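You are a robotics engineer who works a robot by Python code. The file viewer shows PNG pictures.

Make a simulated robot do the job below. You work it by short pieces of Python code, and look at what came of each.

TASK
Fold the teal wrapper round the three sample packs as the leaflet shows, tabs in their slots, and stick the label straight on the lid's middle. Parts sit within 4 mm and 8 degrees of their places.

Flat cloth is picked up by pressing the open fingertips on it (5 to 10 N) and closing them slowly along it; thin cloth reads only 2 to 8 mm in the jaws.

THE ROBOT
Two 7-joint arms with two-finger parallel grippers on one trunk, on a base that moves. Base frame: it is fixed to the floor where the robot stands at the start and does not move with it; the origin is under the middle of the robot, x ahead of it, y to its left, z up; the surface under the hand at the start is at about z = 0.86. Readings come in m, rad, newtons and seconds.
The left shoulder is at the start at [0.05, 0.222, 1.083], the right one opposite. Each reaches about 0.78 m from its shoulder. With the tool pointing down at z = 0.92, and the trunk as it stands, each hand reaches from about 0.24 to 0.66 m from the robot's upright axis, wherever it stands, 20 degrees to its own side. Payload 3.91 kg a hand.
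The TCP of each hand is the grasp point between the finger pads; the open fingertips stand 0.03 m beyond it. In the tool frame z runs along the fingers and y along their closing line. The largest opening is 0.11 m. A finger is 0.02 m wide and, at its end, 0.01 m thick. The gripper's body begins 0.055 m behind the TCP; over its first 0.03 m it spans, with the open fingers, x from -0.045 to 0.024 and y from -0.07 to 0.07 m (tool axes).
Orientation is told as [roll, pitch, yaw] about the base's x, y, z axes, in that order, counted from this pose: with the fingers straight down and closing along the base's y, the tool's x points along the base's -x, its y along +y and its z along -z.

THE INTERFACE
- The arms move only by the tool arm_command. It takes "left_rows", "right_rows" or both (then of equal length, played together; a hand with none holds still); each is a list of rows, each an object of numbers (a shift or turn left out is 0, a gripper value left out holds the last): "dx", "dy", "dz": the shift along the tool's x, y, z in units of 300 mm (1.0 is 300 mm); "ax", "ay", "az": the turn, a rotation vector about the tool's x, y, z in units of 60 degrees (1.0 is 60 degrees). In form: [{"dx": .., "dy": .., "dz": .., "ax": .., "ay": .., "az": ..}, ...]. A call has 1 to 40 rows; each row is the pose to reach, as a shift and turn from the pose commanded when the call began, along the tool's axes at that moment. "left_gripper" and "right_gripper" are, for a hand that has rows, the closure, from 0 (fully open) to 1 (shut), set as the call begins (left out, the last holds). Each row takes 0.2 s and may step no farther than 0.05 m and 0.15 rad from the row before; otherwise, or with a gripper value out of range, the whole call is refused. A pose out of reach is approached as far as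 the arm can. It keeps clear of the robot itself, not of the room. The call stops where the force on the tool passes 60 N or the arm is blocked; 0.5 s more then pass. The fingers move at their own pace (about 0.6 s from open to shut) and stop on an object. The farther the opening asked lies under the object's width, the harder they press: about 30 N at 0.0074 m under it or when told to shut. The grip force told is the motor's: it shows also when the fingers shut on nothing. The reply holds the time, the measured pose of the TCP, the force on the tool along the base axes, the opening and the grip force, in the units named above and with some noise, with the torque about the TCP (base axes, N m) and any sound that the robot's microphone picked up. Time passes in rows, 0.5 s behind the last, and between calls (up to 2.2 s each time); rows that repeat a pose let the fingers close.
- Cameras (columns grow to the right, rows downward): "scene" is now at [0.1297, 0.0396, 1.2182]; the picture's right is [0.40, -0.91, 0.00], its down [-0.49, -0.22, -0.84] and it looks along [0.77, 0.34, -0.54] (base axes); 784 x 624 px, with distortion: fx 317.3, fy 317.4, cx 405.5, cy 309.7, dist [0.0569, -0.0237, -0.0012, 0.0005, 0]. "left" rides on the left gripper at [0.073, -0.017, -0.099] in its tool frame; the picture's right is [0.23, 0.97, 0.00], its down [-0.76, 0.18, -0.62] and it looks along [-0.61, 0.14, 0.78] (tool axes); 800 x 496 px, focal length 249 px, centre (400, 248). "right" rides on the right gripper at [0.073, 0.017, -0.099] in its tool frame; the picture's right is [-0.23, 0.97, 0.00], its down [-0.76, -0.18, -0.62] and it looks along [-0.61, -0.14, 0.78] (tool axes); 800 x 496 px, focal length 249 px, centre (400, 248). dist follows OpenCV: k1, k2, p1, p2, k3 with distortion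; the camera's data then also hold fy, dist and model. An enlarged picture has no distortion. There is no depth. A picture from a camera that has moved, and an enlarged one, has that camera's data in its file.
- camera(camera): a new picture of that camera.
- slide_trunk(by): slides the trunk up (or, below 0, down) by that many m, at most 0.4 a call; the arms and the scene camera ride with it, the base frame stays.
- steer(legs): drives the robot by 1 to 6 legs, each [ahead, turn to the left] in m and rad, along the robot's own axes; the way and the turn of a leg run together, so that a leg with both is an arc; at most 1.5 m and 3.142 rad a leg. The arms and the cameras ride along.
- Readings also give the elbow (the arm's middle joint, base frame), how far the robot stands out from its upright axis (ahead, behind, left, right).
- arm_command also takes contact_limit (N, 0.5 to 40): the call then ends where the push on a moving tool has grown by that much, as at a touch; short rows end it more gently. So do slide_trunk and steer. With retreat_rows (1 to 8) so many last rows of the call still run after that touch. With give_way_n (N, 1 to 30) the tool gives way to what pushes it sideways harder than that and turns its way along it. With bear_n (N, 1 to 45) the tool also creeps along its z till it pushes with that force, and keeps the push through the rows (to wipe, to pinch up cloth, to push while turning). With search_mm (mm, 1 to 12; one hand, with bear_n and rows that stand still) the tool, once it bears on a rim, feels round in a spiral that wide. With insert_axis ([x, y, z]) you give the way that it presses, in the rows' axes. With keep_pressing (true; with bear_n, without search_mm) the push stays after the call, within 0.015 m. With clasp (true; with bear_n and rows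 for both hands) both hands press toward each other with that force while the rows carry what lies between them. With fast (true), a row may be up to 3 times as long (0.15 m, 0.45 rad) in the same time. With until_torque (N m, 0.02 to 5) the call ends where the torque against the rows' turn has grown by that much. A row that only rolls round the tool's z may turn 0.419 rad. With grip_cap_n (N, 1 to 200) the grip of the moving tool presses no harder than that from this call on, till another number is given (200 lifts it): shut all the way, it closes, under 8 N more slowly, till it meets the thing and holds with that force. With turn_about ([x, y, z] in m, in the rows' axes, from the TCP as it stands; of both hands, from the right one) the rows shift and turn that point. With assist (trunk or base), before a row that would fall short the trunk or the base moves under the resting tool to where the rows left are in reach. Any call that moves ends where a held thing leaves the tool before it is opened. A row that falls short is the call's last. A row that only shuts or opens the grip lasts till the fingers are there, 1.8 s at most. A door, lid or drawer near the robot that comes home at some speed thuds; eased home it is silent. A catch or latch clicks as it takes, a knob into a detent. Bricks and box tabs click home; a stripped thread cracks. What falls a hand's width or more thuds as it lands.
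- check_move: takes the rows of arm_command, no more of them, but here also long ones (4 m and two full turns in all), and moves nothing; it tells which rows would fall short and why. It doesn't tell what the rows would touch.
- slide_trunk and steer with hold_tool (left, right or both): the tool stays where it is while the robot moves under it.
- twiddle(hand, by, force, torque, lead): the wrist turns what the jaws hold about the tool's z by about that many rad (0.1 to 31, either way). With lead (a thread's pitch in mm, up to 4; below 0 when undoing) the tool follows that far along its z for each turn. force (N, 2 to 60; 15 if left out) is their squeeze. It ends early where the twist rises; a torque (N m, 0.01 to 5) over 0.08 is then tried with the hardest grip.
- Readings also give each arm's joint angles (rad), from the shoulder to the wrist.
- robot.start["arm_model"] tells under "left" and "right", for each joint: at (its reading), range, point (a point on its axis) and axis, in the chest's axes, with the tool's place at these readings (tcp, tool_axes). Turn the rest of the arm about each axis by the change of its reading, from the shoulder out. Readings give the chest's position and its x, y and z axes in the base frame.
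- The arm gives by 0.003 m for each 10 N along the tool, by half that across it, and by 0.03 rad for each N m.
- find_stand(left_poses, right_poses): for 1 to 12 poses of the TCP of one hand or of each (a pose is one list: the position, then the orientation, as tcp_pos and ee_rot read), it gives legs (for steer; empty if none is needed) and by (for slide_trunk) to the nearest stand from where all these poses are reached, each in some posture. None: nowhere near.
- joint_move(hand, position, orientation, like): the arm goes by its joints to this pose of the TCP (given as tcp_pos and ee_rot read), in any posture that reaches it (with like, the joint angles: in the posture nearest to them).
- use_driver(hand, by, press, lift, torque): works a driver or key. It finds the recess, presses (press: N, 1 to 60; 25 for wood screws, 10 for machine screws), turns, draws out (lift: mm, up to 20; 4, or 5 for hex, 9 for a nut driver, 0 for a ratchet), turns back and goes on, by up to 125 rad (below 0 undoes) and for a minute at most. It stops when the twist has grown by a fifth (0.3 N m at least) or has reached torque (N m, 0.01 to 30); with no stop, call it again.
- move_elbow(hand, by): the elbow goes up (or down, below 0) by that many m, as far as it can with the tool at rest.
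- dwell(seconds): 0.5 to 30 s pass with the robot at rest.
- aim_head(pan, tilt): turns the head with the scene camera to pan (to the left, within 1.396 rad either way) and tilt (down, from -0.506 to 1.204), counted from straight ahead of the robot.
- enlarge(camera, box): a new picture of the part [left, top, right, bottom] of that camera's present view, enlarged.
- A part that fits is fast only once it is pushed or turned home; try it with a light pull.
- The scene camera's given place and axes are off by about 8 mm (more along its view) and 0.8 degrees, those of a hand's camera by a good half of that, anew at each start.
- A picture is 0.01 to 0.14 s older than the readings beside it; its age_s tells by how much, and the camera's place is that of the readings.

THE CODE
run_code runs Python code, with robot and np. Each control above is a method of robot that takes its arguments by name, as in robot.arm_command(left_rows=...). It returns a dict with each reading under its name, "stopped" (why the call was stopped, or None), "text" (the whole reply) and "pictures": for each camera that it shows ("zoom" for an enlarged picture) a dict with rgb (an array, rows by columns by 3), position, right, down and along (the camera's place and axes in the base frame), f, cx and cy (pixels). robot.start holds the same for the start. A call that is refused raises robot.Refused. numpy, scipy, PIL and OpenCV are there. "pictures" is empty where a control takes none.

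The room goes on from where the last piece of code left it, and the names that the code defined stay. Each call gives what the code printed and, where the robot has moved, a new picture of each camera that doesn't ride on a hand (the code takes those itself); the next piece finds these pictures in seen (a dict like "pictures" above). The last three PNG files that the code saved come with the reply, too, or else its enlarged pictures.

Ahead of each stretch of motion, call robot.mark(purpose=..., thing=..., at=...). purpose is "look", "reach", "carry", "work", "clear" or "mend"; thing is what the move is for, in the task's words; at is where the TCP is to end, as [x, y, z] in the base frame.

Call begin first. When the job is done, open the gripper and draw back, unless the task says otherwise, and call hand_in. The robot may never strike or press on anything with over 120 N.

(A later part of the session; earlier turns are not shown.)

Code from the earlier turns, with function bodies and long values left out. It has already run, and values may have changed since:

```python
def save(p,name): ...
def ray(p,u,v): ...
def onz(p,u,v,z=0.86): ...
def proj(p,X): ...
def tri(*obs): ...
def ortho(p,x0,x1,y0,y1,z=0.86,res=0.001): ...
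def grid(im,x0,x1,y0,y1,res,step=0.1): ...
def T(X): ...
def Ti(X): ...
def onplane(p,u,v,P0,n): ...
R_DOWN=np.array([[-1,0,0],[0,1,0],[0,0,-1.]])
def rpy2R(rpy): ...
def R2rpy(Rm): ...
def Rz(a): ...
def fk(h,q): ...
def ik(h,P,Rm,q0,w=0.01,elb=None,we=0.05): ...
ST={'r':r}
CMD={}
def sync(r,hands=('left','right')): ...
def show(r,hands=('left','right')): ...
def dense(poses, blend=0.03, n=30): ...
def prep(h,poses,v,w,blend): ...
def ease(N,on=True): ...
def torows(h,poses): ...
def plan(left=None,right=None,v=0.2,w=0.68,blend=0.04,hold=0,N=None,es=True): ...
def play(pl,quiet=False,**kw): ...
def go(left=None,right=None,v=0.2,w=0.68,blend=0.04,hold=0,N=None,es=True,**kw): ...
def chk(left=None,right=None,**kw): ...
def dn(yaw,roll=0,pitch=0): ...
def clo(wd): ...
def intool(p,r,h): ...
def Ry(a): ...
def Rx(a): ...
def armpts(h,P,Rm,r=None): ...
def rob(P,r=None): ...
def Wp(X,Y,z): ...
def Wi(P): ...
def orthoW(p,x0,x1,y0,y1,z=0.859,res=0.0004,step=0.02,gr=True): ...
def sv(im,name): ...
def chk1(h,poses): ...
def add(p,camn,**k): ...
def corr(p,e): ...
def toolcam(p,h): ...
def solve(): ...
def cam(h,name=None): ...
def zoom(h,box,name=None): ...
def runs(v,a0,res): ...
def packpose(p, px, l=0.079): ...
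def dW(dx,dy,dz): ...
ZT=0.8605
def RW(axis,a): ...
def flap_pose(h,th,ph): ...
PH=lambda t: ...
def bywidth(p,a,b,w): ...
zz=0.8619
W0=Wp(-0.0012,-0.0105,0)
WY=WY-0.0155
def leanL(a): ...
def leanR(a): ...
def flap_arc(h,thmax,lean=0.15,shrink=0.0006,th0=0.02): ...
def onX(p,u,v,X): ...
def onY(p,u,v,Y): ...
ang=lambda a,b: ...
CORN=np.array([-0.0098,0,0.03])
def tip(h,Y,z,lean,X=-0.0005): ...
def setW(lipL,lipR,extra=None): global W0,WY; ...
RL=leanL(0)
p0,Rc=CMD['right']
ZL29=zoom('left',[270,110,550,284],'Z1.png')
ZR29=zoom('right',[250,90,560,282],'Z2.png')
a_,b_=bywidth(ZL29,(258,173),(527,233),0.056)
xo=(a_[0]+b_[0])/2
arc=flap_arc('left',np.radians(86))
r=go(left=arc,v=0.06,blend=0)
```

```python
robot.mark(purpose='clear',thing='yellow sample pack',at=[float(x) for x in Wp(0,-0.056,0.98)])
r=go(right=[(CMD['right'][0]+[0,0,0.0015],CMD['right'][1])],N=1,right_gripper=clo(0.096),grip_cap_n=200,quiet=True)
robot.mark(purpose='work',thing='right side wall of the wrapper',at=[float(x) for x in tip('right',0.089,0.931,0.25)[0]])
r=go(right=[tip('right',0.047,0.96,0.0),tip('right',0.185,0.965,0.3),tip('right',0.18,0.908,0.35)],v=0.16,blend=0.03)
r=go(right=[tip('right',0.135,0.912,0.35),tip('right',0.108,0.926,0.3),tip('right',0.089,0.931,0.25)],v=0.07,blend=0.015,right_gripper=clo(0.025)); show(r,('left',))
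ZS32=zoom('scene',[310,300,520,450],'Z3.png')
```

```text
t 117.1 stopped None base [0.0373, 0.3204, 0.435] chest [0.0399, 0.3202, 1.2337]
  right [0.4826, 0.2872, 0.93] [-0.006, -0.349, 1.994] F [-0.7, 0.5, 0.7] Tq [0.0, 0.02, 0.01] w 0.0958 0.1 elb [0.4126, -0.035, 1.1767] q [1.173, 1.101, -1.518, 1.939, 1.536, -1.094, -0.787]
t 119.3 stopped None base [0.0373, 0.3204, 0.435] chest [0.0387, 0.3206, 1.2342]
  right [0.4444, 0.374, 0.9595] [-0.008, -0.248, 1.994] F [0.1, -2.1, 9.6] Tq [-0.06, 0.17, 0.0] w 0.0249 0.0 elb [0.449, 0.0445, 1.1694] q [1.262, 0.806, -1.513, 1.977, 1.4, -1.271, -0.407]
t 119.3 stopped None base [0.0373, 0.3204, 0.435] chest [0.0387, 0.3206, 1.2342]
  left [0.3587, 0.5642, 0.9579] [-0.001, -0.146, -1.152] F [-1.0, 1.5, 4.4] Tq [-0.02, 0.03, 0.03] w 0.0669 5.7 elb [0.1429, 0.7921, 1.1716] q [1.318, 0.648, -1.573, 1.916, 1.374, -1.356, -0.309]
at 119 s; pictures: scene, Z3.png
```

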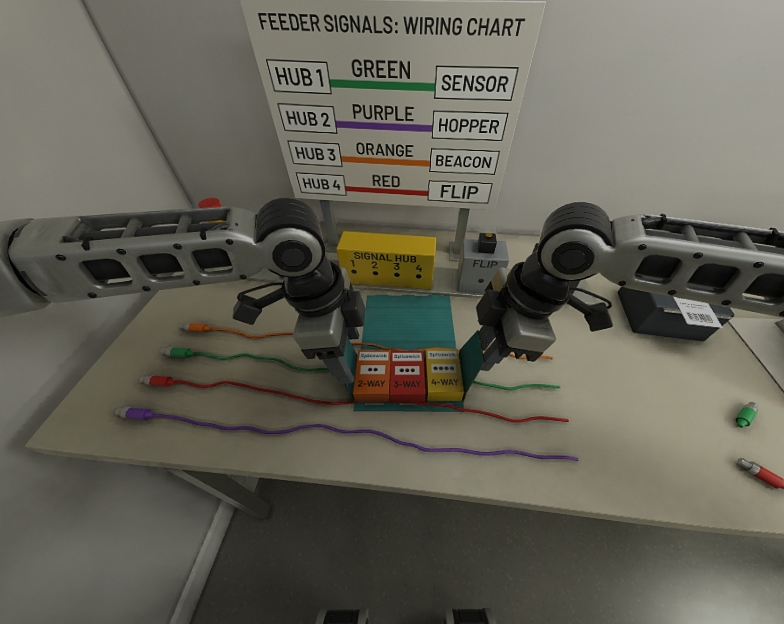

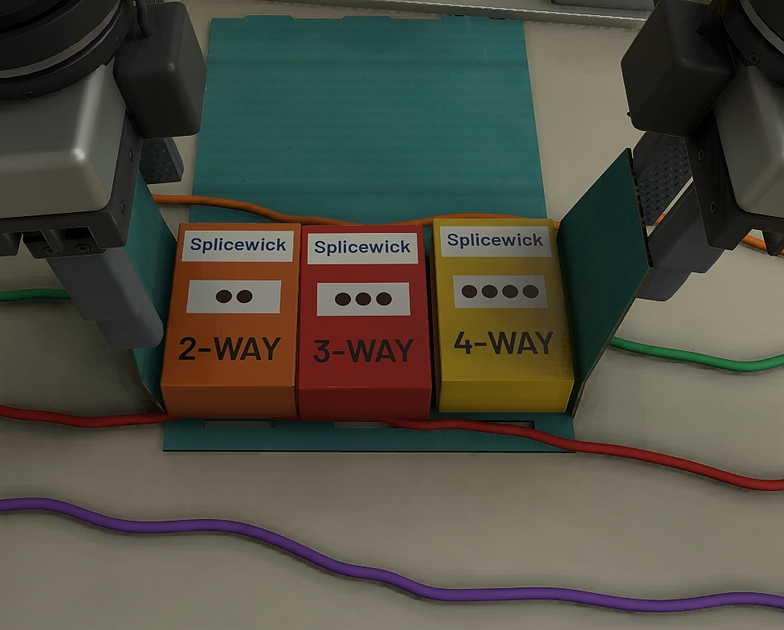

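```python
Wold=(W0.copy(),WY)
setW(onz(ZS32,163,449,zz),onz(ZS32,576,451,zz)); print('shift',Rz(-WY)@(W0-Wold[0]),WY-Wold[1])
for n,(u,v) in dict(oFL=(160,380),oFR=(295,381),rFL=(298,385),rFR=(432,385),rBL=(303,226),rBR=(423,226),yFL=(439,377),yFR=(574,377),yBL=(433,220),yBR=(552,219),oBL=(180,224)).items(): print(n,Wi(onz(ZS32,u,v,zz+0.03)))
D=onX(ZS32,576,418,-0.040);E=onX(ZS32,600,379,-0.040);Tf=onX(ZS32,651,265,-0.028);Tb=onX(ZS32,630,149,0.028)
print('right',D,E,Tf,Tb,ang(D,E),ang(E,Tf))
D=onX(ZS32,163,413,-0.040);E=onX(ZS32,143,378,-0.040); print('left',D,E,ang(D,E))
for h in ('left','right'): print(h,Wi(np.array(r[h+'_tcp_pos'])+rpy2R(r[h+'_ee_rot'])@CORN))
ZR32=zoom('right',[240,120,560,318],'Z2.png')
ZS32b=zoom('scene',[420,310,550,413],'Z1.png')
```

```text
W0 [0.3983 0.4788 0.    ] WY 0.41521366573584895 lip length 0.17351294708633544
shift [-0.0002  0.008   0.    ] -0.00335855447589517
oFL [-0.0385  0.0862  0.8919]
oFR [-0.0387  0.0309  0.8919]
rFL [-0.0404  0.0296  0.8919]
rFR [-0.0402 -0.0253  0.8919]
rBL [0.0373 0.0301 0.8919]
rBR [ 0.0377 -0.0242  0.8919]
yFL [-0.0366 -0.0283  0.8919]
yFR [-0.0363 -0.0839  0.8919]
yBL [ 0.041  -0.0288  0.8919]
yBR [ 0.0418 -0.083   0.8919]
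oBL [0.0381 0.0858 0.8919]
right [-0.04   -0.0885  0.8617] [-0.04   -0.0932  0.8976] [-0.028  -0.1032  0.9644] [ 0.028  -0.1041  0.962 ] 82.58162905133067 81.50700350478559
left [-0.04    0.0881  0.8646] [-0.04    0.0924  0.8965] 82.23106760917682
left [-0.0018  0.08    0.9296]
right [-0.     -0.0976  0.9328]
at 119 s; pictures: Z2.png, Z1.png
```

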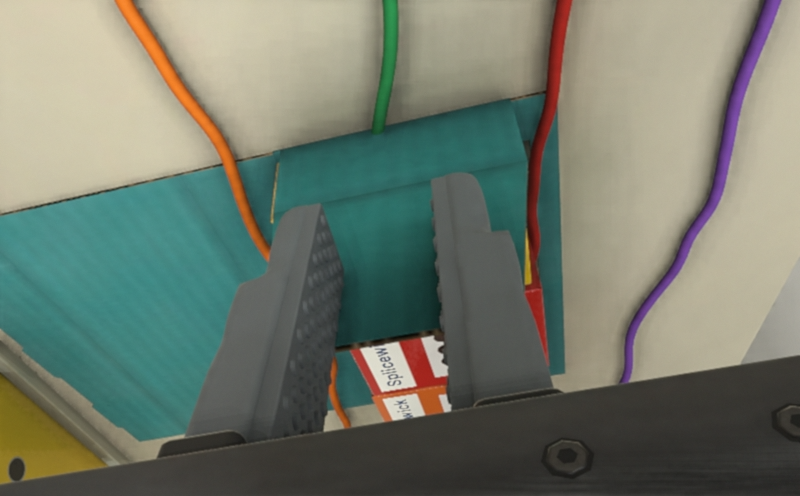

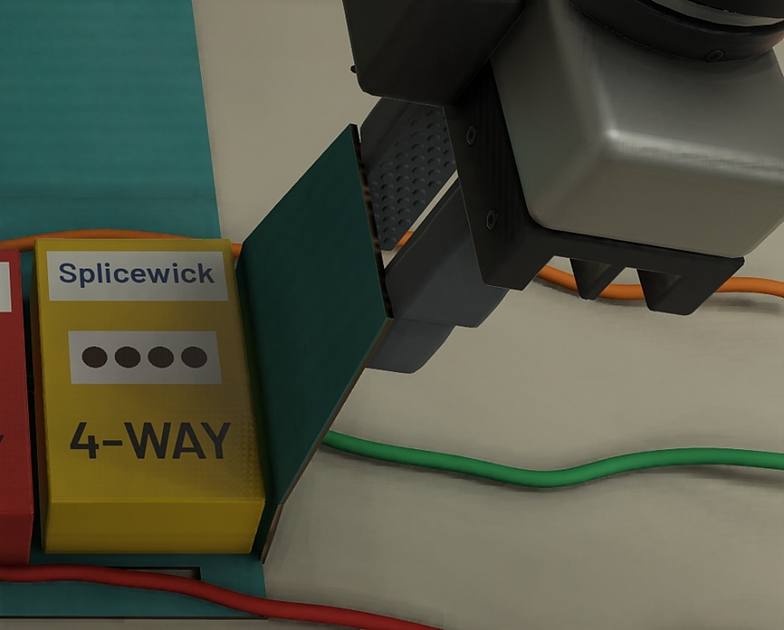

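```python
sync(r,('right',))
robot.mark(purpose='mend',thing='right side flap caught on the finger',at=[float(x) for x in tip('right',0.082,0.9325,0.45)[0]])
r=go(right=[tip('right',0.0975,0.936,0.3),tip('right',0.095,0.935,0.5),tip('right',0.082,0.9325,0.45)],v=0.04,w=0.4,blend=0.003)
def earc(h,g0,g1,s,l0,l1,X,n=14,E0=(0.0868,0.8948)):
    return [tip(h,E0[0]+s*np.cos(g),E0[1]+s*np.sin(g),l,X) for g,l in zip(np.radians(np.linspace(g0,g1,n)),np.linspace(l0,l1,n))]
if r['right_wrist_force'][2]<4:
    robot.mark(purpose='work',thing='side flaps of the wrapper',at=[float(x) for x in tip('left',0.05,0.9,0.18)[0]])
    r=go(left=earc('left',105,168,0.0358,0.15,0.2,-0.0015),right=earc('right',103,168,0.038,0.45,0.22,0.0),v=0.035,blend=0)
ZS33=zoom('scene',[310,300,520,450],'Z3.png')
ZL33=zoom('left',[240,90,560,288],'Z1.png');ZR33=zoom('right',[240,90,560,288],'Z2.png')
```

```text
t 121.0 stopped None base [0.0373, 0.3204, 0.435] chest [0.0392, 0.3209, 1.2343]
  right [0.4398, 0.3827, 0.9512] [0.0, -0.454, 1.987] F [0.4, 0.4, 1.1] Tq [-0.03, -0.02, 0.04] w 0.0249 0.1 elb [0.4396, 0.0227, 1.1533] q [1.159, 0.874, -1.461, 1.962, 1.478, -1.08, -0.541]
t 123.2 stopped None base [0.0373, 0.3204, 0.435] chest [0.0398, 0.3208, 1.2336]
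  left [0.3722, 0.5357, 0.9286] [0.0, -0.195, -1.154] F [1.3, -0.1, 1.2] Tq [0.02, -0.01, -0.01] w 0.0674 5.8 elb [0.1561, 0.7787, 1.1492] q [1.246, 0.572, -1.59, 1.852, 1.307, -1.274, -0.291]
  right [0.4261, 0.4178, 0.9255] [0.0, -0.221, 1.986] F [-0.4, -0.5, 3.4] Tq [-0.04, 0.08, -0.01] w 0.0248 0.1 elb [0.4601, 0.0932, 1.1479] q [1.227, 0.627, -1.576, 1.878, 1.307, -1.248, -0.302]
at 123 s; pictures: scene, Z3.png, Z1.png, Z2.png
```

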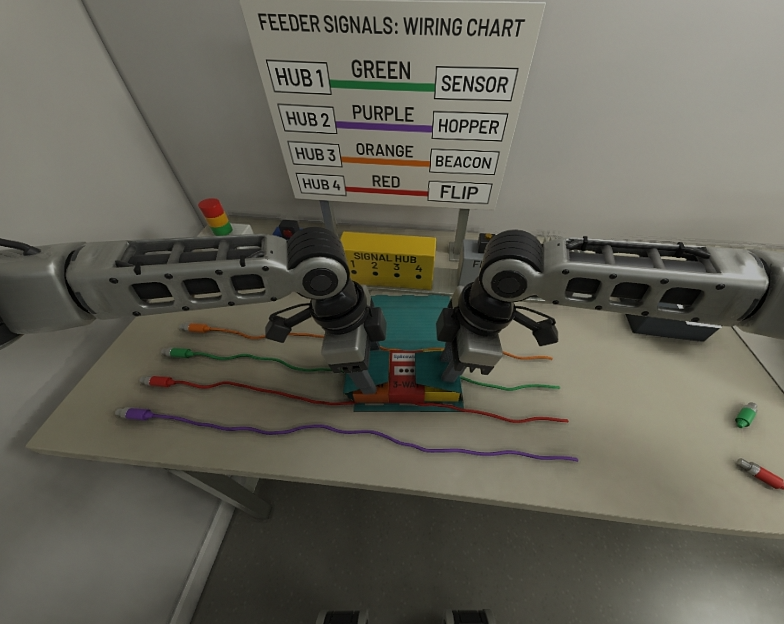

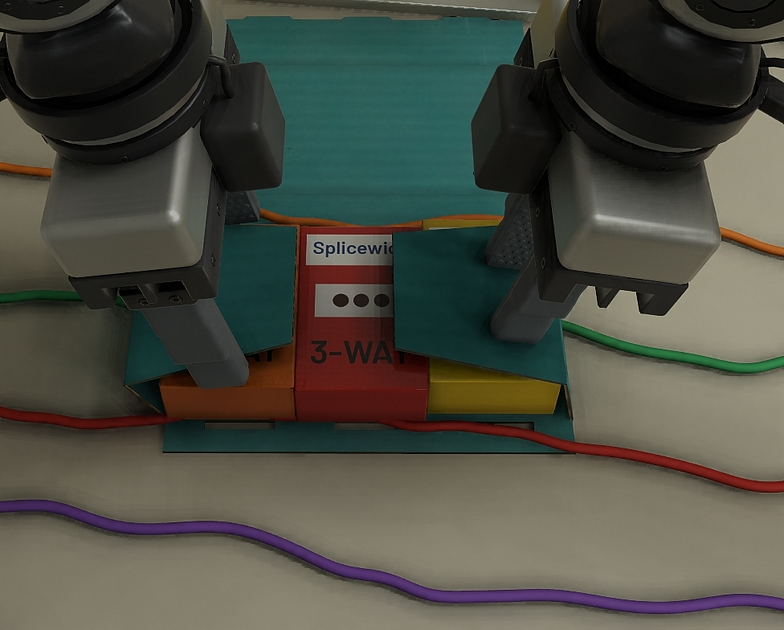

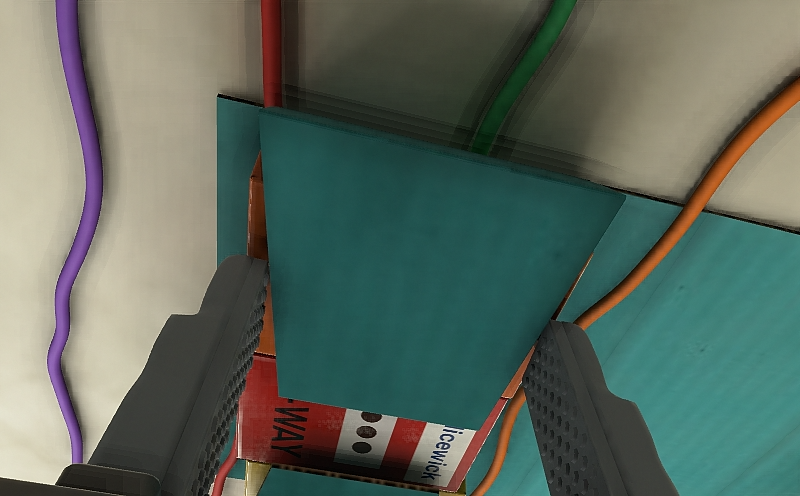

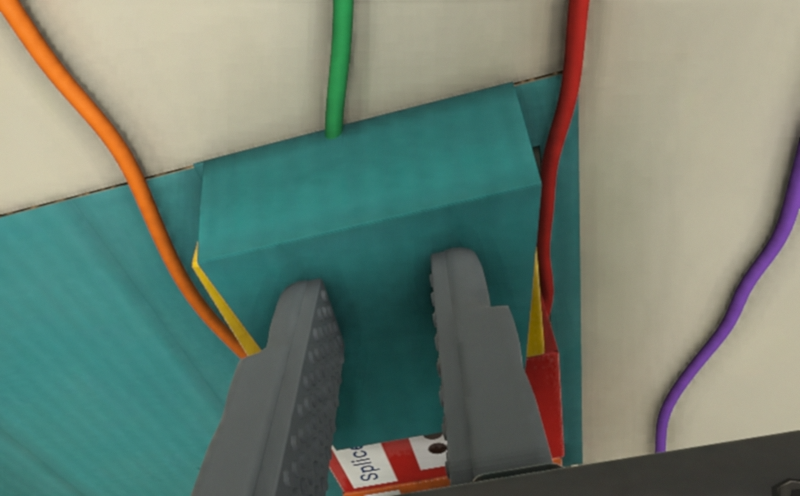

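```python
print(Wi(onz(ZS33,163,451,zz)),Wi(onz(ZS33,576,453,zz)))
D=onX(ZS33,163,414,-0.040);E=onX(ZS33,125,386,-0.040);Tf=onX(ZS33,293,344,-0.028);print('left',D,E,Tf,ang(D,E),ang(E,Tf))
D=onX(ZS33,576,419,-0.040);E=onX(ZS33,567,384,-0.040);Tf=onX(ZS33,395,353,-0.028);print('right',D,E,Tf,ang(D,E),ang(E,Tf))
for n,(u,v) in dict(oFL=(160,380),oFR=(293,383),rFL=(296,389),rFR=(427,389),yFL=(428,382),yFR=(559,383)).items(): print(n,Wi(onz(ZS33,u,v,zz+0.03)))
for h in ('left','right'): print(h,Wi(np.array(r[h+'_tcp_pos'])+rpy2R(r[h+'_ee_rot'])@CORN))
```

```text
[-0.0548  0.0868  0.8619] [-0.0548 -0.0868  0.8619]
left [-0.04    0.088   0.8656] [-0.04    0.1006  0.8913] [-0.028   0.0316  0.9051] 64.00787439665575 168.69904653564782
right [-0.04   -0.0884  0.8626] [-0.04   -0.0802  0.8949] [-0.028  -0.0102  0.8979] 104.33835210967163 177.58410725532354
oFL [-0.0376  0.0864  0.8919]
oFR [-0.0386  0.0317  0.8919]
rFL [-0.0413  0.0304  0.8919]
rFR [-0.041  -0.0232  0.8919]
yFL [-0.0379 -0.0237  0.8919]
yFR [-0.0381 -0.0775  0.8919]
left [-0.001   0.0472  0.9011]
right [ 0.0008 -0.0509  0.8984]
at 123 s; pictures: none, as the robot has not moved
```

```python
pl_,Rl_=CMD['left']; pr_,Rr_=CMD['right']
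robot.mark(purpose='work',thing='side flaps of the wrapper',at=[float(x) for x in pl_+dW(0,-0.0185,0.001)])
r=go(left=[(pl_+dW(0,-0.009,0.001),Rl_),(pl_+dW(0,-0.0185,0.0),Rl_)],right=[(pr_+dW(0,-0.0045,0.0008),Rr_),(pr_+dW(0,-0.009,0.0008),Rr_)],v=0.02,blend=0.004)
ZS34=zoom('scene',[330,315,490,442],'Z3.png')
for k in range(3):
    r=robot.dwell(seconds=4); ST['r']=r
    print([Rz(-WY)@np.array(r.get(h+'_mean force',r[h+'_wrist_force'])) for h in ('left','right')])
```

```text
t 124.8 stopped None base [0.0373, 0.3204, 0.435] chest [0.0397, 0.3209, 1.2335]
  left [0.3778, 0.5218, 0.9283] [0.002, -0.194, -1.154] F [-0.6, 1.4, 0.3] Tq [0.01, 0.02, 0.01] w 0.0673 5.4 elb [0.1703, 0.7645, 1.1485] q [1.244, 0.515, -1.588, 1.826, 1.3, -1.286, -0.262]
  right [0.4272, 0.4103, 0.9277] [-0.001, -0.225, 1.986] F [0.1, 0.7, 3.9] Tq [0.01, 0.04, -0.01] w 0.0249 0.0 elb [0.4585, 0.0839, 1.1503] q [1.227, 0.653, -1.573, 1.888, 1.314, -1.246, -0.319]
[array([-0.1789,  0.7346,  0.45  ]), array([0.4595, 0.4969, 4.12  ])]
[array([-0.4438,  0.3815,  0.55  ]), array([0.7886, 0.4501, 3.7   ])]
[array([-0.302 ,  0.1331,  0.66  ]), array([0.6791, 0.4001, 3.44  ])]
at 137 s; pictures: scene, Z3.png
```

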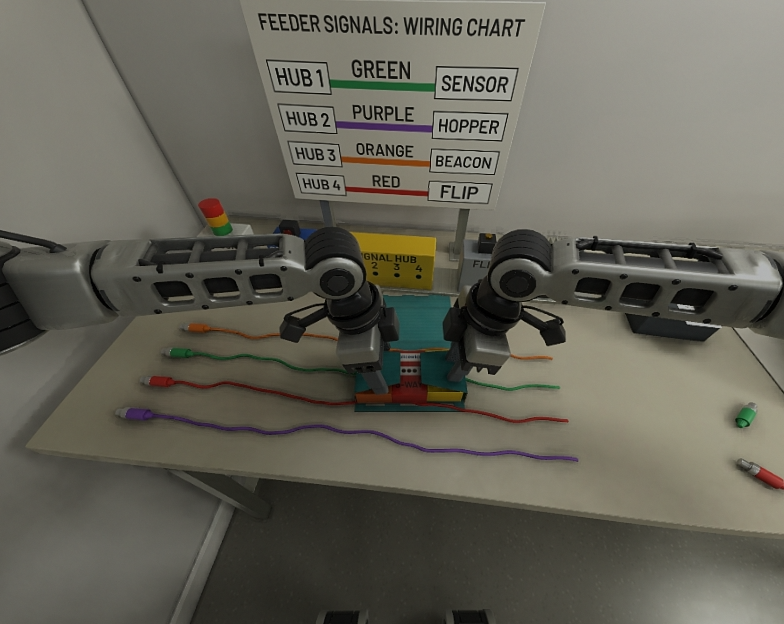

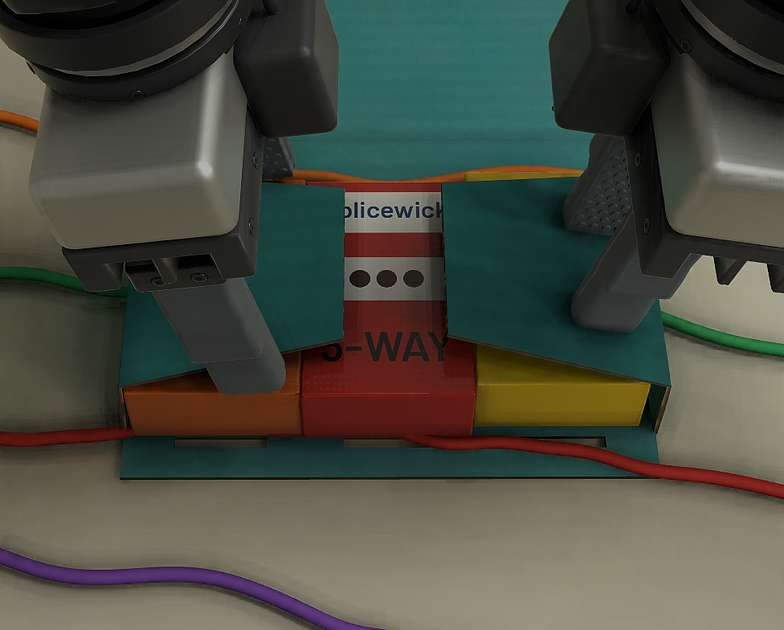

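```python
print(Wi(onz(ZS34,120,478,zz)),Wi(onz(ZS34,660,479,zz)))
for n,(u,v) in dict(oFL=(125,391),oFR=(301,393),rFL=(303,396),rFR=(475,396),yFL=(477,383),yFR=(650,384)).items(): print(n,Wi(onz(ZS34,u,v,zz+0.03)))
robot.mark(purpose='clear',thing='right side flap',at=[float(x) for x in tip('right',0.135,0.935,0.4)[0]])
r=go(right=[tip('right',0.07,0.918,0.35),tip('right',0.095,0.932,0.45),tip('right',0.135,0.935,0.45)],v=0.06,blend=0.015)
ZS35=zoom('scene',[340,305,520,448],'Z3.png')
```

```text
[-0.0558  0.0856  0.8619] [-0.0552 -0.0877  0.8619]
oFL [-0.0406  0.0822  0.8919]
oFR [-0.041   0.0272  0.8919]
rFL [-0.042   0.0265  0.8919]
rFR [-0.0417 -0.0272  0.8919]
yFL [-0.0373 -0.028   0.8919]
yFR [-0.0373 -0.0824  0.8919]
t 139.0 stopped None base [0.0373, 0.3204, 0.435] chest [0.04, 0.3208, 1.2335]
  right [0.4597, 0.3345, 0.9529] [0.001, -0.452, 1.984] F [-0.1, -0.2, -0.4] Tq [-0.02, 0.0, 0.01] w 0.0249 0.1 elb [0.4221, -0.0171, 1.1679] q [1.147, 1.025, -1.44, 1.972, 1.566, -1.08, -0.695]
at 139 s; pictures: scene, Z3.png
```

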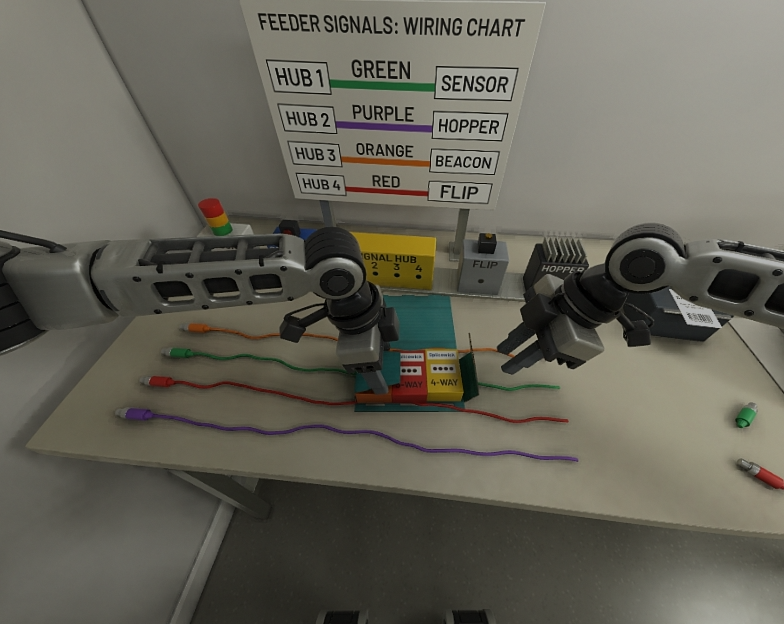

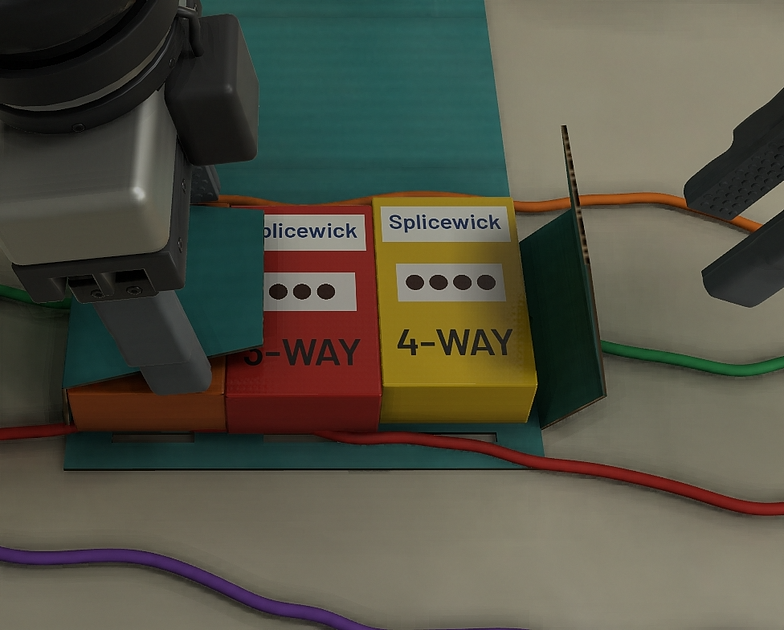

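```python
setW(onz(ZS35,64,469,zz),onz(ZS35,546,469,zz))
D=onX(ZS35,542,428,-0.040);E=onX(ZS35,606,396,-0.040);Tf=onX(ZS35,588,262,-0.028);Tb=onX(ZS35,564,125,0.028)
print('right',D,E,Tf,Tb,ang(D,E),ang(E,Tf),np.linalg.norm((E-D)[1:]),np.linalg.norm((Tf-E)[1:]))
for n,(u,v) in dict(oFL=(68,391),oFR=(224,392),rFL=(226,396),rFR=(381,396),yFL=(383,385),yFR=(538,385),yBL=(373,198),yBR=(513,197)).items(): print(n,Wi(onz(ZS35,u,v,zz+0.03)))
```

```text
W0 [0.3985 0.4775 0.    ] WY 0.4201186909424035 lip length 0.17374014984774394
right [-0.04   -0.087   0.8638] [-0.04   -0.106   0.8893] [-0.028  -0.0897  0.9588] [ 0.028  -0.0897  0.9575] 53.416959899236225 103.14404210591044 0.03183084280074957 0.07129245064182191
oFL [-0.0394  0.0836  0.8919]
oFR [-0.0398  0.0288  0.8919]
rFL [-0.0413  0.028   0.8919]
rFR [-0.0413 -0.0263  0.8919]
yFL [-0.0371 -0.0272  0.8919]
yFR [-0.0371 -0.0819  0.8919]
yBL [ 0.042  -0.0271  0.8919]
yBR [ 0.0425 -0.0818  0.8919]
at 139 s; pictures: none, as the robot has not moved
```

```python
def front(alpha,X,Y,z,yaw=0.0,up=False):
    # hand from the front, pitched alpha below level; (X,Y,z) = middle of the fingertips' lower edge
    Rm=Rz(WY+yaw)@Ry(-(np.pi/2-alpha))@R_DOWN
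    if up: Rm=Rm@Rz(np.pi)
    low=np.array([0.0098 if not up else -0.0098,0,0.03])
    return (Wp(X,Y,z)-Rm@low,Rm)
P_,R_=front(np.radians(30),-0.052,0,0.897); print(Rz(-WY)@R_)
for back in (0,0.04,0.07):
    print(back,chk1('right',[tip('right',0.2,1.0,0.2,X=-0.02),front(np.radians(40),-0.06+back,-0.16,0.96),front(np.radians(30),-0.05+back,-0.14,0.93)]))
pl_,Rl_=CMD['left']
robot.mark(purpose='carry',thing='wrapper, away from the rail',at=[float(x) for x in pl_+dW(-0.03,0,0)])
r=go(left=[(pl_+dW(-0.03,0,0.0),Rl_)],v=0.03)
ZS36=zoom('scene',[325,285,525,444],'Z3.png')
```

```text
[[-0.5    0.     0.866]
 [-0.     1.    -0.   ]
 [-0.866  0.    -0.5  ]]
0 right hand would fall short: row 2, 3 (row 2: joint 4 at its end (1 is at the shoulder); short by 0.045 m and 0.82 rad; another posture of the arm reaches the last pose; with assist the robot looks for a place from which the rows are in reach)
0.04 right hand would fall short: row 2, 3 (row 2: joint 4 at its end (1 is at the shoulder); short by 0.024 m and 0.559 rad; another posture of the arm reaches the last pose; with assist the robot looks for a place from which the rows are in reach)
0.07 every row is in reach
t 140.7 stopped None base [0.0373, 0.3204, 0.435] chest [0.0401, 0.3209, 1.2335]
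  left [0.3511, 0.5088, 0.9296] [0.002, -0.197, -1.153] F [0.6, 0.5, 0.4] Tq [0.04, -0.05, 0.04] w 0.0673 5.8 elb [0.1657, 0.7737, 1.1446] q [1.229, 0.543, -1.6, 1.941, 1.253, -1.295, -0.169]
at 141 s; pictures: scene, Z3.png
```

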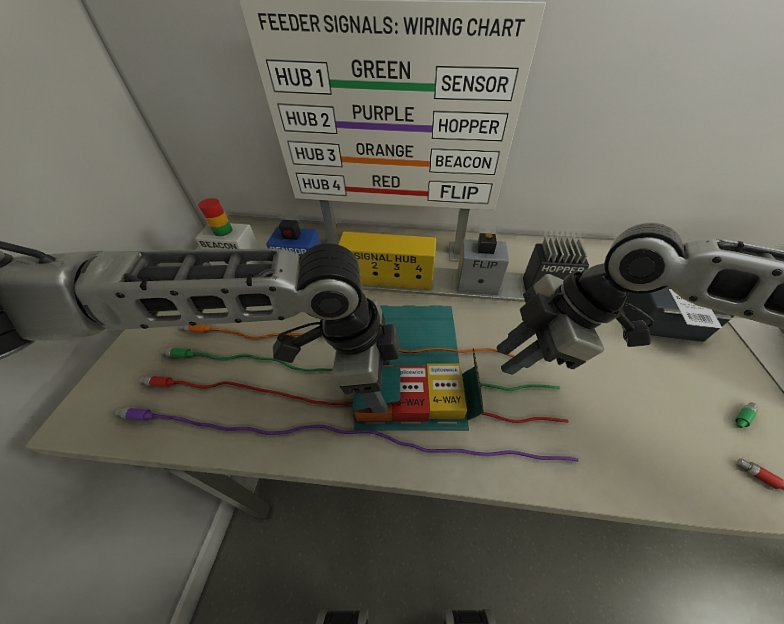

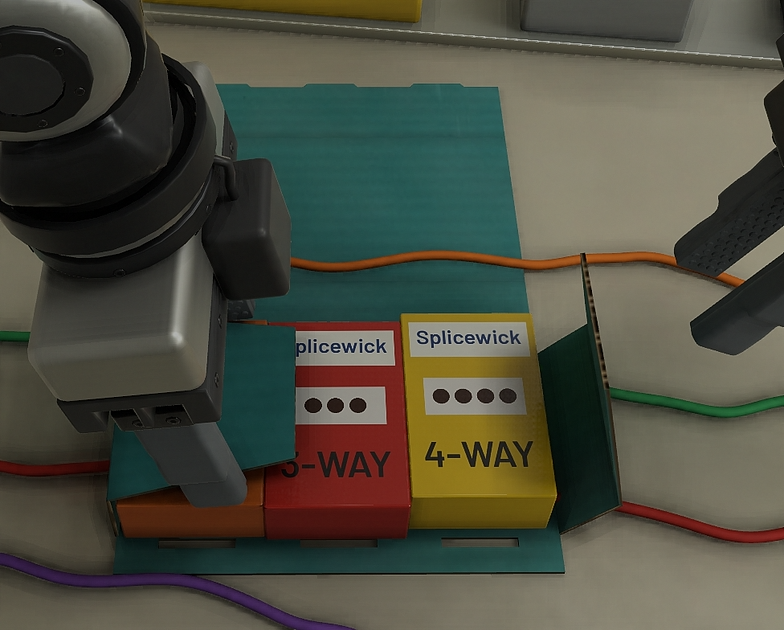

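```python
setW(onz(ZS36,112,573,zz),onz(ZS36,565,572,zz))
for n,(u,v) in dict(oFL=(118,501),oFR=(263,502),rFL=(265,506),rFR=(409,505),yFL=(412,497),yFR=(557,496),yBL=(401,314),yBR=(529,313)).items(): print(n,Wi(onz(ZS36,u,v,zz+0.03)))
print('backR',Wi(onz(ZS36,498,87,zz)),'rail',Wi(onz(ZS36,300,44,ZT)),Wi(onz(ZS36,700,68,ZT)))
r=ST['r']; C=np.array(r['chest position']); A=np.array(r['chest axes']).T
print('wrapper centre ahead of robot',A.T@(W0-C))
def tryik(h,P,Rm,back,seeds,elb=None):
    best=None
    for q0 in seeds:
        q,ep,er,pts=ik(h,A.T@(P-C)+[back,0,0],A.T@Rm,np.array(q0),elb=elb,we=0.5)
        if best is None or ep+er*0.1<best[1]+best[2]*0.1-1e-4: best=(q,ep,er,pts)
    return best
qR=r['right_joint angles']
for back in (0.0,0.05):
  for up in (False,True):
    for nm,a in dict(start=(0.52,-0.02,-0.075,0.93),hold=(0.52,-0.022,0,0.897),out=(0.52,-0.075,0,0.925),push=(0.6,-0.06,0,0.868)).items():
        P_,R_=front(*a,up=up); q,ep,er,pts=tryik('right',P_,R_,back,[qR,[0.5,0.5,-1,2,0.5,-1,0],[0.5,0.5,-1,2,0.5,-1,-2.5]])
        print(back,up,nm,q.round(2),round(ep,4),round(er,3),'el',pts[3].round(3),'wr',pts[5].round(3))
```

```text
W0 [0.3731 0.4644 0.    ] WY 0.42210562207287383 lip length 0.17436854434172022
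oFL [-0.0391  0.083   0.8919]
oFR [-0.0396  0.0287  0.8919]
rFL [-0.0412  0.0279  0.8919]
rFR [-0.0409 -0.026   0.8919]
yFL [-0.0378 -0.0273  0.8919]
yFR [-0.0375 -0.0819  0.8919]
yBL [ 0.0419 -0.027   0.8919]
yBR [ 0.0423 -0.0806  0.8919]
backR [ 0.1962 -0.0863  0.8619] rail [0.2284 0.0163 0.8605] [ 0.2109 -0.1943  0.8605]
wrapper centre ahead of robot [ 0.3625 -0.0075 -1.2335]
0.0 False start [ 0.35  0.56 -1.42  2.38 -0.62 -1.7   1.33] 0.0 0.0 el [ 0.143 -0.363 -0.246] wr [ 0.156 -0.081 -0.186]
0.0 False hold [ 0.43  0.3  -1.56  2.11 -0.63 -1.76  1.43] 0.0 0.0 el [ 0.172 -0.291 -0.263] wr [ 0.154 -0.006 -0.219]
0.0 False out [ 0.39  0.25 -1.67  2.23 -0.74 -1.95  1.37] 0.0 0.0 el [ 0.16  -0.277 -0.272] wr [ 0.101 -0.006 -0.191]
0.0 False push [ 0.36  0.3  -1.61  2.1  -0.64 -1.78  1.47] 0.0 0.0 el [ 0.151 -0.291 -0.272] wr [ 0.126 -0.006 -0.233]
0.0 True start [ 1.12  0.42 -2.11  2.38 -0.16 -1.98 -1.14] 0.0 0.0 el [ 0.296 -0.328 -0.131] wr [ 0.156 -0.081 -0.186]
0.0 True hold [ 0.96  0.18 -2.01  2.11 -0.17 -1.98 -1.19] 0.0 0.0 el [ 0.288 -0.259 -0.177] wr [ 0.154 -0.006 -0.219]
0.0 True out [ 0.43  0.25 -1.7   2.23 -0.71 -1.98 -1.73] 0.0 0.0 el [ 0.171 -0.275 -0.267] wr [ 0.101 -0.006 -0.191]
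0.0 True push [ 0.8   0.2  -1.99  2.1  -0.26 -1.98 -1.24] 0.0 0.0 el [ 0.256 -0.263 -0.212] wr [ 0.126 -0.006 -0.233]
0.05 False start [ 0.41  0.55 -1.29  2.28 -0.48 -1.59  1.29] 0.0 0.0 el [ 0.159 -0.361 -0.24 ] wr [ 0.206 -0.081 -0.186]
0.05 False hold [ 0.49  0.3  -1.46  2.03 -0.52 -1.65  1.4 ] 0.0 0.0 el [ 0.189 -0.292 -0.254] wr [ 0.204 -0.006 -0.219]
0.05 False out [ 0.45  0.28 -1.54  2.18 -0.61 -1.84  1.36] 0.0 0.0 el [ 0.179 -0.284 -0.262] wr [ 0.151 -0.006 -0.191]
0.05 False push [ 0.42  0.31 -1.5   2.03 -0.53 -1.68  1.44] 0.0 0.0 el [ 0.17  -0.293 -0.264] wr [ 0.176 -0.006 -0.233]
0.05 True start [ 1.41  0.34 -2.26  2.28  0.08 -1.8  -0.91] 0.0 0.0 el [ 0.33  -0.308 -0.057] wr [ 0.206 -0.081 -0.186]
0.05 True hold [ 1.38  0.02 -2.27  2.03  0.24 -1.79 -0.79] 0.0 0.0 el [ 0.34  -0.213 -0.07 ] wr [ 0.204 -0.006 -0.219]
0.05 True out [ 0.75  0.25 -1.78  2.18 -0.38 -1.98 -1.51] 0.0 0.0 el [ 0.246 -0.277 -0.218] wr [ 0.151 -0.006 -0.191]
0.05 True push [ 1.3  -0.01 -2.3   2.03  0.26 -1.81 -0.75] 0.0 0.0 el [ 0.333 -0.204 -0.092] wr [ 0.176 -0.006 -0.233]
at 141 s; pictures: none, as the robot has not moved
```

```python
RL=leanL(0); RR=leanR(0)
def tipo(h,Y,z,lean,X=-0.0005):
    Rm=leanL(lean) if h=='left' else leanR(lean); s=1 if h=='left' else -1
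    return (Wp(X,s*Y,z)-Rm@np.array([0.0098,0,0.03]),Rm)
c=Wi(np.array(r['left_tcp_pos'])+rpy2R(r['left_ee_rot'])@np.array([0.0098,0,0.03])); print(c)
robot.mark(purpose='clear',thing='left side flap',at=[float(x) for x in tipo('left',0.15,0.935,0.4)[0]])
r=go(left=[tipo('left',0.064,0.911,0.2,c[0]),tipo('left',0.080,0.919,0.2,c[0]),tipo('left',0.095,0.9215,0.2,c[0])],v=0.05,blend=0.006)
r=go(left=[CMD['left']],N=1,left_gripper=clo(0.088),grip_cap_n=200,quiet=True)
robot.mark(purpose='mend',thing='yellow sample pack',at=[float(x) for x in Wp(0.002,-0.054,0.904)])
pathL=[tip('left',0.12,0.93,0.25),tip('left',0.145,0.94,0.4)]
pathR=[(Wp(0.002,-0.13,1.01),leanR(0.2)),(Wp(0.002,-0.054,1.01),RR),(Wp(0.002,-0.054,0.94),RR),(Wp(0.002,-0.054,0.904),RR)]
r=go(left=pathL,right=pathR,v=0.14,blend=0.025,right_gripper=clo(0.098))
ZR37=zoom('right',[250,90,560,282],'Z2.png'); ZS37=zoom('scene',[305,310,505,469],'Z3.png')
```

```text
[-0.0018  0.0532  0.8983]
t 142.6 stopped None base [0.0373, 0.3204, 0.435] chest [0.0401, 0.3208, 1.2335]
  left [0.3342, 0.5452, 0.9512] [0.003, -0.196, -1.145] F [0.2, 0.5, -0.2] Tq [0.0, 0.01, 0.02] w 0.0669 4.2 elb [0.1349, 0.7989, 1.1595] q [1.26, 0.686, -1.564, 2.03, 1.312, -1.318, -0.225]
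t 145.4 stopped None base [0.0373, 0.3204, 0.435] chest [0.0389, 0.3212, 1.2353]
  left [0.3064, 0.6138, 0.9616] [-0.002, -0.4, -1.144] F [0.0, 0.6, -0.6] Tq [-0.04, 0.01, 0.02] w 0.0879 0.0 elb [0.0359, 0.8349, 1.174] q [1.185, 1.037, -1.477, 2.086, 1.501, -1.119, -0.578]
  right [0.3963, 0.4168, 0.8983] [0.004, 0.002, 1.996] F [-0.5, 0.2, 0.0] Tq [0.02, -0.01, -0.04] w 0.0978 0.2 elb [0.4567, 0.1393, 1.1434] q [1.237, 0.468, -1.693, 1.855, 1.208, -1.403, -0.133]
at 145 s; pictures: scene, Z2.png, Z3.png
```

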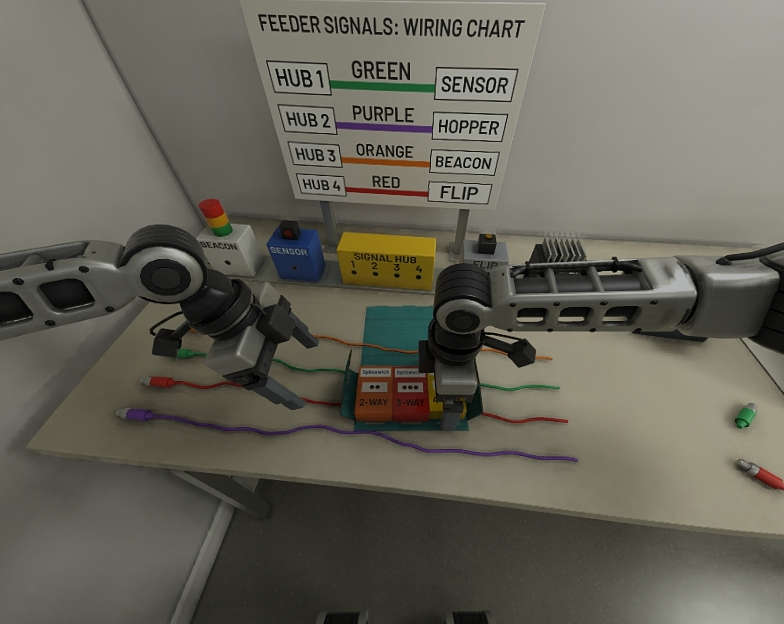

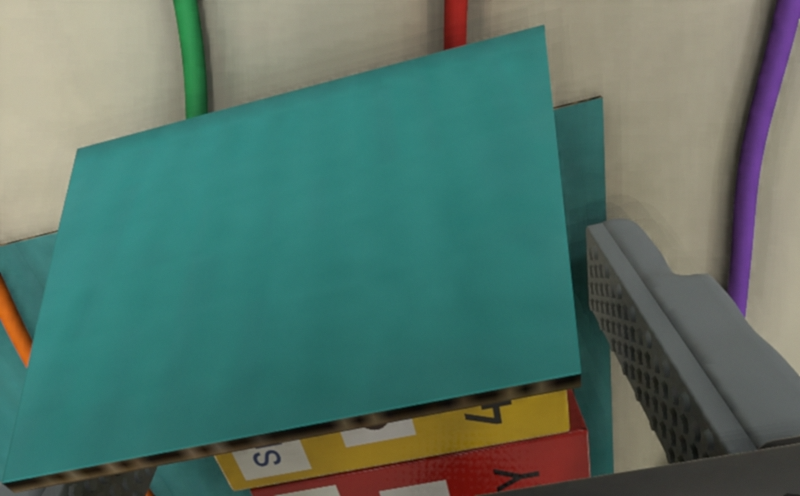

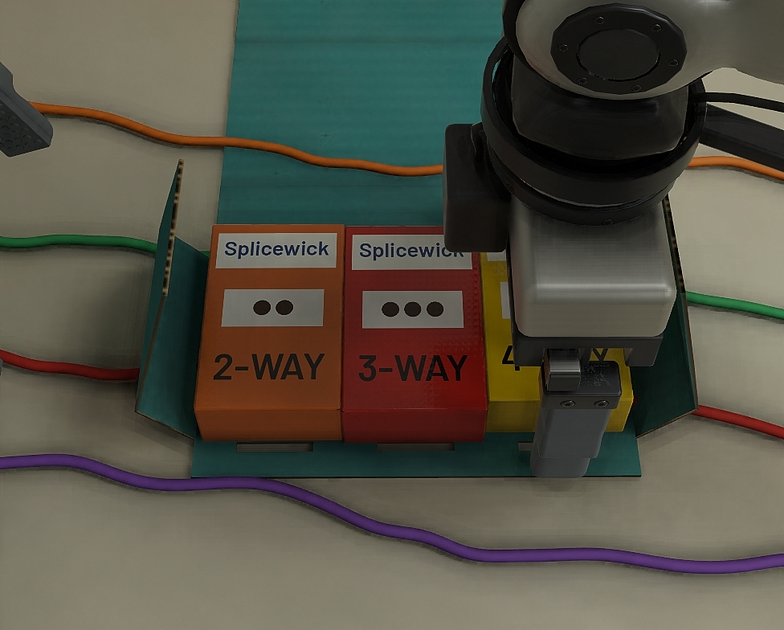

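```python
sync(r); setW(onz(ZS37,191,476,zz),onz(ZS37,641,476,zz))
for n,(u,v) in dict(oFL=(195,408),oFR=(340,408),rFL=(342,411),rFR=(486,411),yFL=(488,402),yFR=(634,402)).items(): print(n,Wi(onz(ZS37,u,v,zz+0.03)))
print(Wi(r['right_tcp_pos']))
r=go(right=[CMD['right']],N=1,right_gripper=1.0,grip_cap_n=12)
p0,Rc=CMD['right']
r=go(right=[(p0+dW(0,-0.0005,0.002),Rc),(p0+dW(-0.0022,-0.003,0.002),Rc),(p0+dW(-0.0022,-0.003,0.0003),Rc)],v=0.014,blend=0.0007,es=False)
print(Wi(r['right_tcp_pos']))
ZS38=zoom('scene',[345,340,485,451],'Z3.png')
```

```text
W0 [0.3731 0.4644 0.    ] WY 0.4199326829643404 lip length 0.17377038063519415
oFL [-0.0406  0.0833  0.8919]
oFR [-0.0406  0.0289  0.8919]
rFL [-0.0417  0.0281  0.8919]
rFR [-0.0417 -0.0259  0.8919]
yFL [-0.0382 -0.0268  0.8919]
yFR [-0.0382 -0.0819  0.8919]
[ 0.0018 -0.0529  0.8983]
t 146.8 stopped None base [0.0373, 0.3204, 0.435] chest [0.0389, 0.3212, 1.2353]
  right [0.3964, 0.4165, 0.8983] [0.002, 0.0, 1.996] F [0.2, 0.2, 0.3] Tq [0.04, 0.0, 0.0] w 0.0792 10.5 elb [0.4634, 0.1405, 1.1452] q [1.237, 0.469, -1.693, 1.857, 1.206, -1.401, -0.131]
t 147.9 stopped None base [0.0373, 0.3204, 0.435] chest [0.0389, 0.3211, 1.2353]
  right [0.3954, 0.412, 0.8982] [0.002, 0.0, 1.996] F [-0.2, -0.1, -1.0] Tq [0.02, -0.01, 0.02] w 0.0791 10.5 elb [0.4609, 0.1372, 1.1434] q [1.236, 0.482, -1.693, 1.871, 1.203, -1.403, -0.129]
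[-0.001  -0.0569  0.8982]
at 148 s; pictures: scene, Z3.png
```

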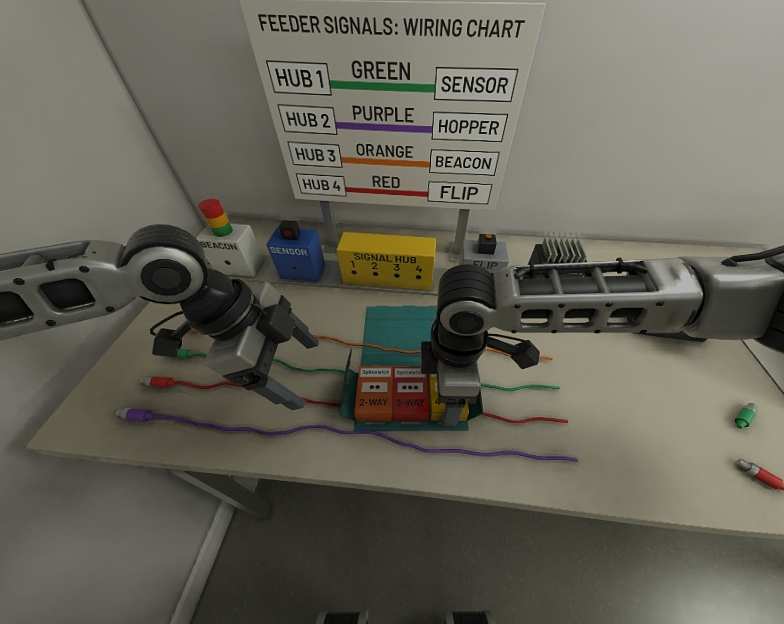

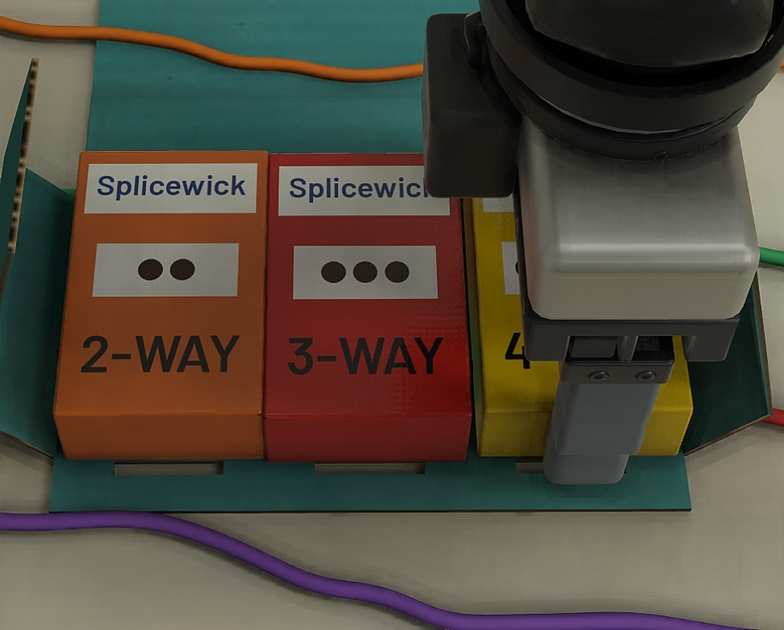

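```python
setW(onz(ZS38,47,511,zz),onz(ZS38,691,510,zz))
for n,(u,v) in dict(oFL=(53,412),oFR=(262,413),rFL=(265,417),rFR=(471,417),yFL=(482,410),yFR=(692,411)).items(): print(n,Wi(onz(ZS38,u,v,zz+0.03)))
D=onX(ZS37,193,438,-0.040);E=onX(ZS37,136,410,-0.040);Tf=onX(ZS37,165,293,-0.028);Tb=onX(ZS37,181,160,0.028);print('left',D,E,Tf,Tb,ang(D,E),ang(E,Tf))
robot.mark(purpose='clear',thing='yellow sample pack',at=[float(x) for x in Wp(0,-0.065,1.01)])
r=go(right=[CMD['right']],N=1,right_gripper=clo(0.096),grip_cap_n=200,quiet=True)
r=go(right=[(Wp(0,-0.057,0.96),RR),(Wp(0,-0.06,1.01),RR)],v=0.14,quiet=True)
robot.mark(purpose='reach',thing='both side flaps',at=[float(x) for x in front(0.52,-0.018,-0.072,0.932)[0]])
r=robot.steer(legs=[[-0.05,0]]); sync(r); show(r)
AL=0.52
def tipL(Y,z,lean,X=0.012,back=0.2):
    Rm=RW('y',back)@leanL(lean)
    return (Wp(X,Y,z)-Rm@CORN,Rm)
print(Rz(-WY)@tipL(0.1,0.93,0.45)[1][:,2])
pathR=[front(0.9,-0.06,-0.072,0.985,yaw=0.5),front(AL,-0.055,-0.074,0.945),front(AL,-0.018,-0.074,0.931)]
pathL=[tipL(0.13,0.935,0.45),tipL(0.112,0.93,0.45)]
chk(left=pathL,right=pathR)
```

```text
W0 [0.3728 0.4647 0.    ] WY 0.42144552155245973 lip length 0.17435313186438603
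oFL [-0.04    0.0836  0.8919]
oFR [-0.0404  0.0285  0.8919]
rFL [-0.0415  0.0277  0.8919]
rFR [-0.0415 -0.0265  0.8919]
yFL [-0.0396 -0.0295  0.8919]
yFR [-0.04   -0.0849  0.8919]
left [-0.04    0.0872  0.863 ] [-0.04    0.1055  0.8895] [-0.028   0.0869  0.9579] [0.028  0.0878 0.9558] 55.30754822020731 105.26254927466034
t 151.4 stopped None base [-0.007, 0.301, 0.428] chest [-0.0058, 0.3006, 1.2373]
  left [0.2613, 0.5924, 0.9613] [0.002, -0.397, -1.145] F [-0.6, -0.2, -0.2] Tq [0.0, -0.03, 0.01] w 0.0879 0.0 elb [-0.0134, 0.8105, 1.1765] q [1.183, 1.037, -1.478, 2.087, 1.492, -1.117, -0.576]
  right [0.3516, 0.3872, 1.0101] [0.0, 0.0, 1.991] F [0.0, 0.7, -0.4] Tq [-0.01, -0.01, -0.01] w 0.0958 0.1 elb [0.4265, 0.1079, 1.1972] q [1.426, 0.525, -1.541, 2.005, 1.44, -1.585, -0.086]
[-0.1789 -0.435  -0.8825]
rows [17, 17]
right hand would fall short: row 11, 12, 13 (row 11: joint 4 at its end (1 is at the shoulder); short by 0.003 m and 0.07 rad; another posture of the arm reaches the last pose; with assist the robot looks for a place from which the rows are in reach)
at 151 s; pictures: scene
```

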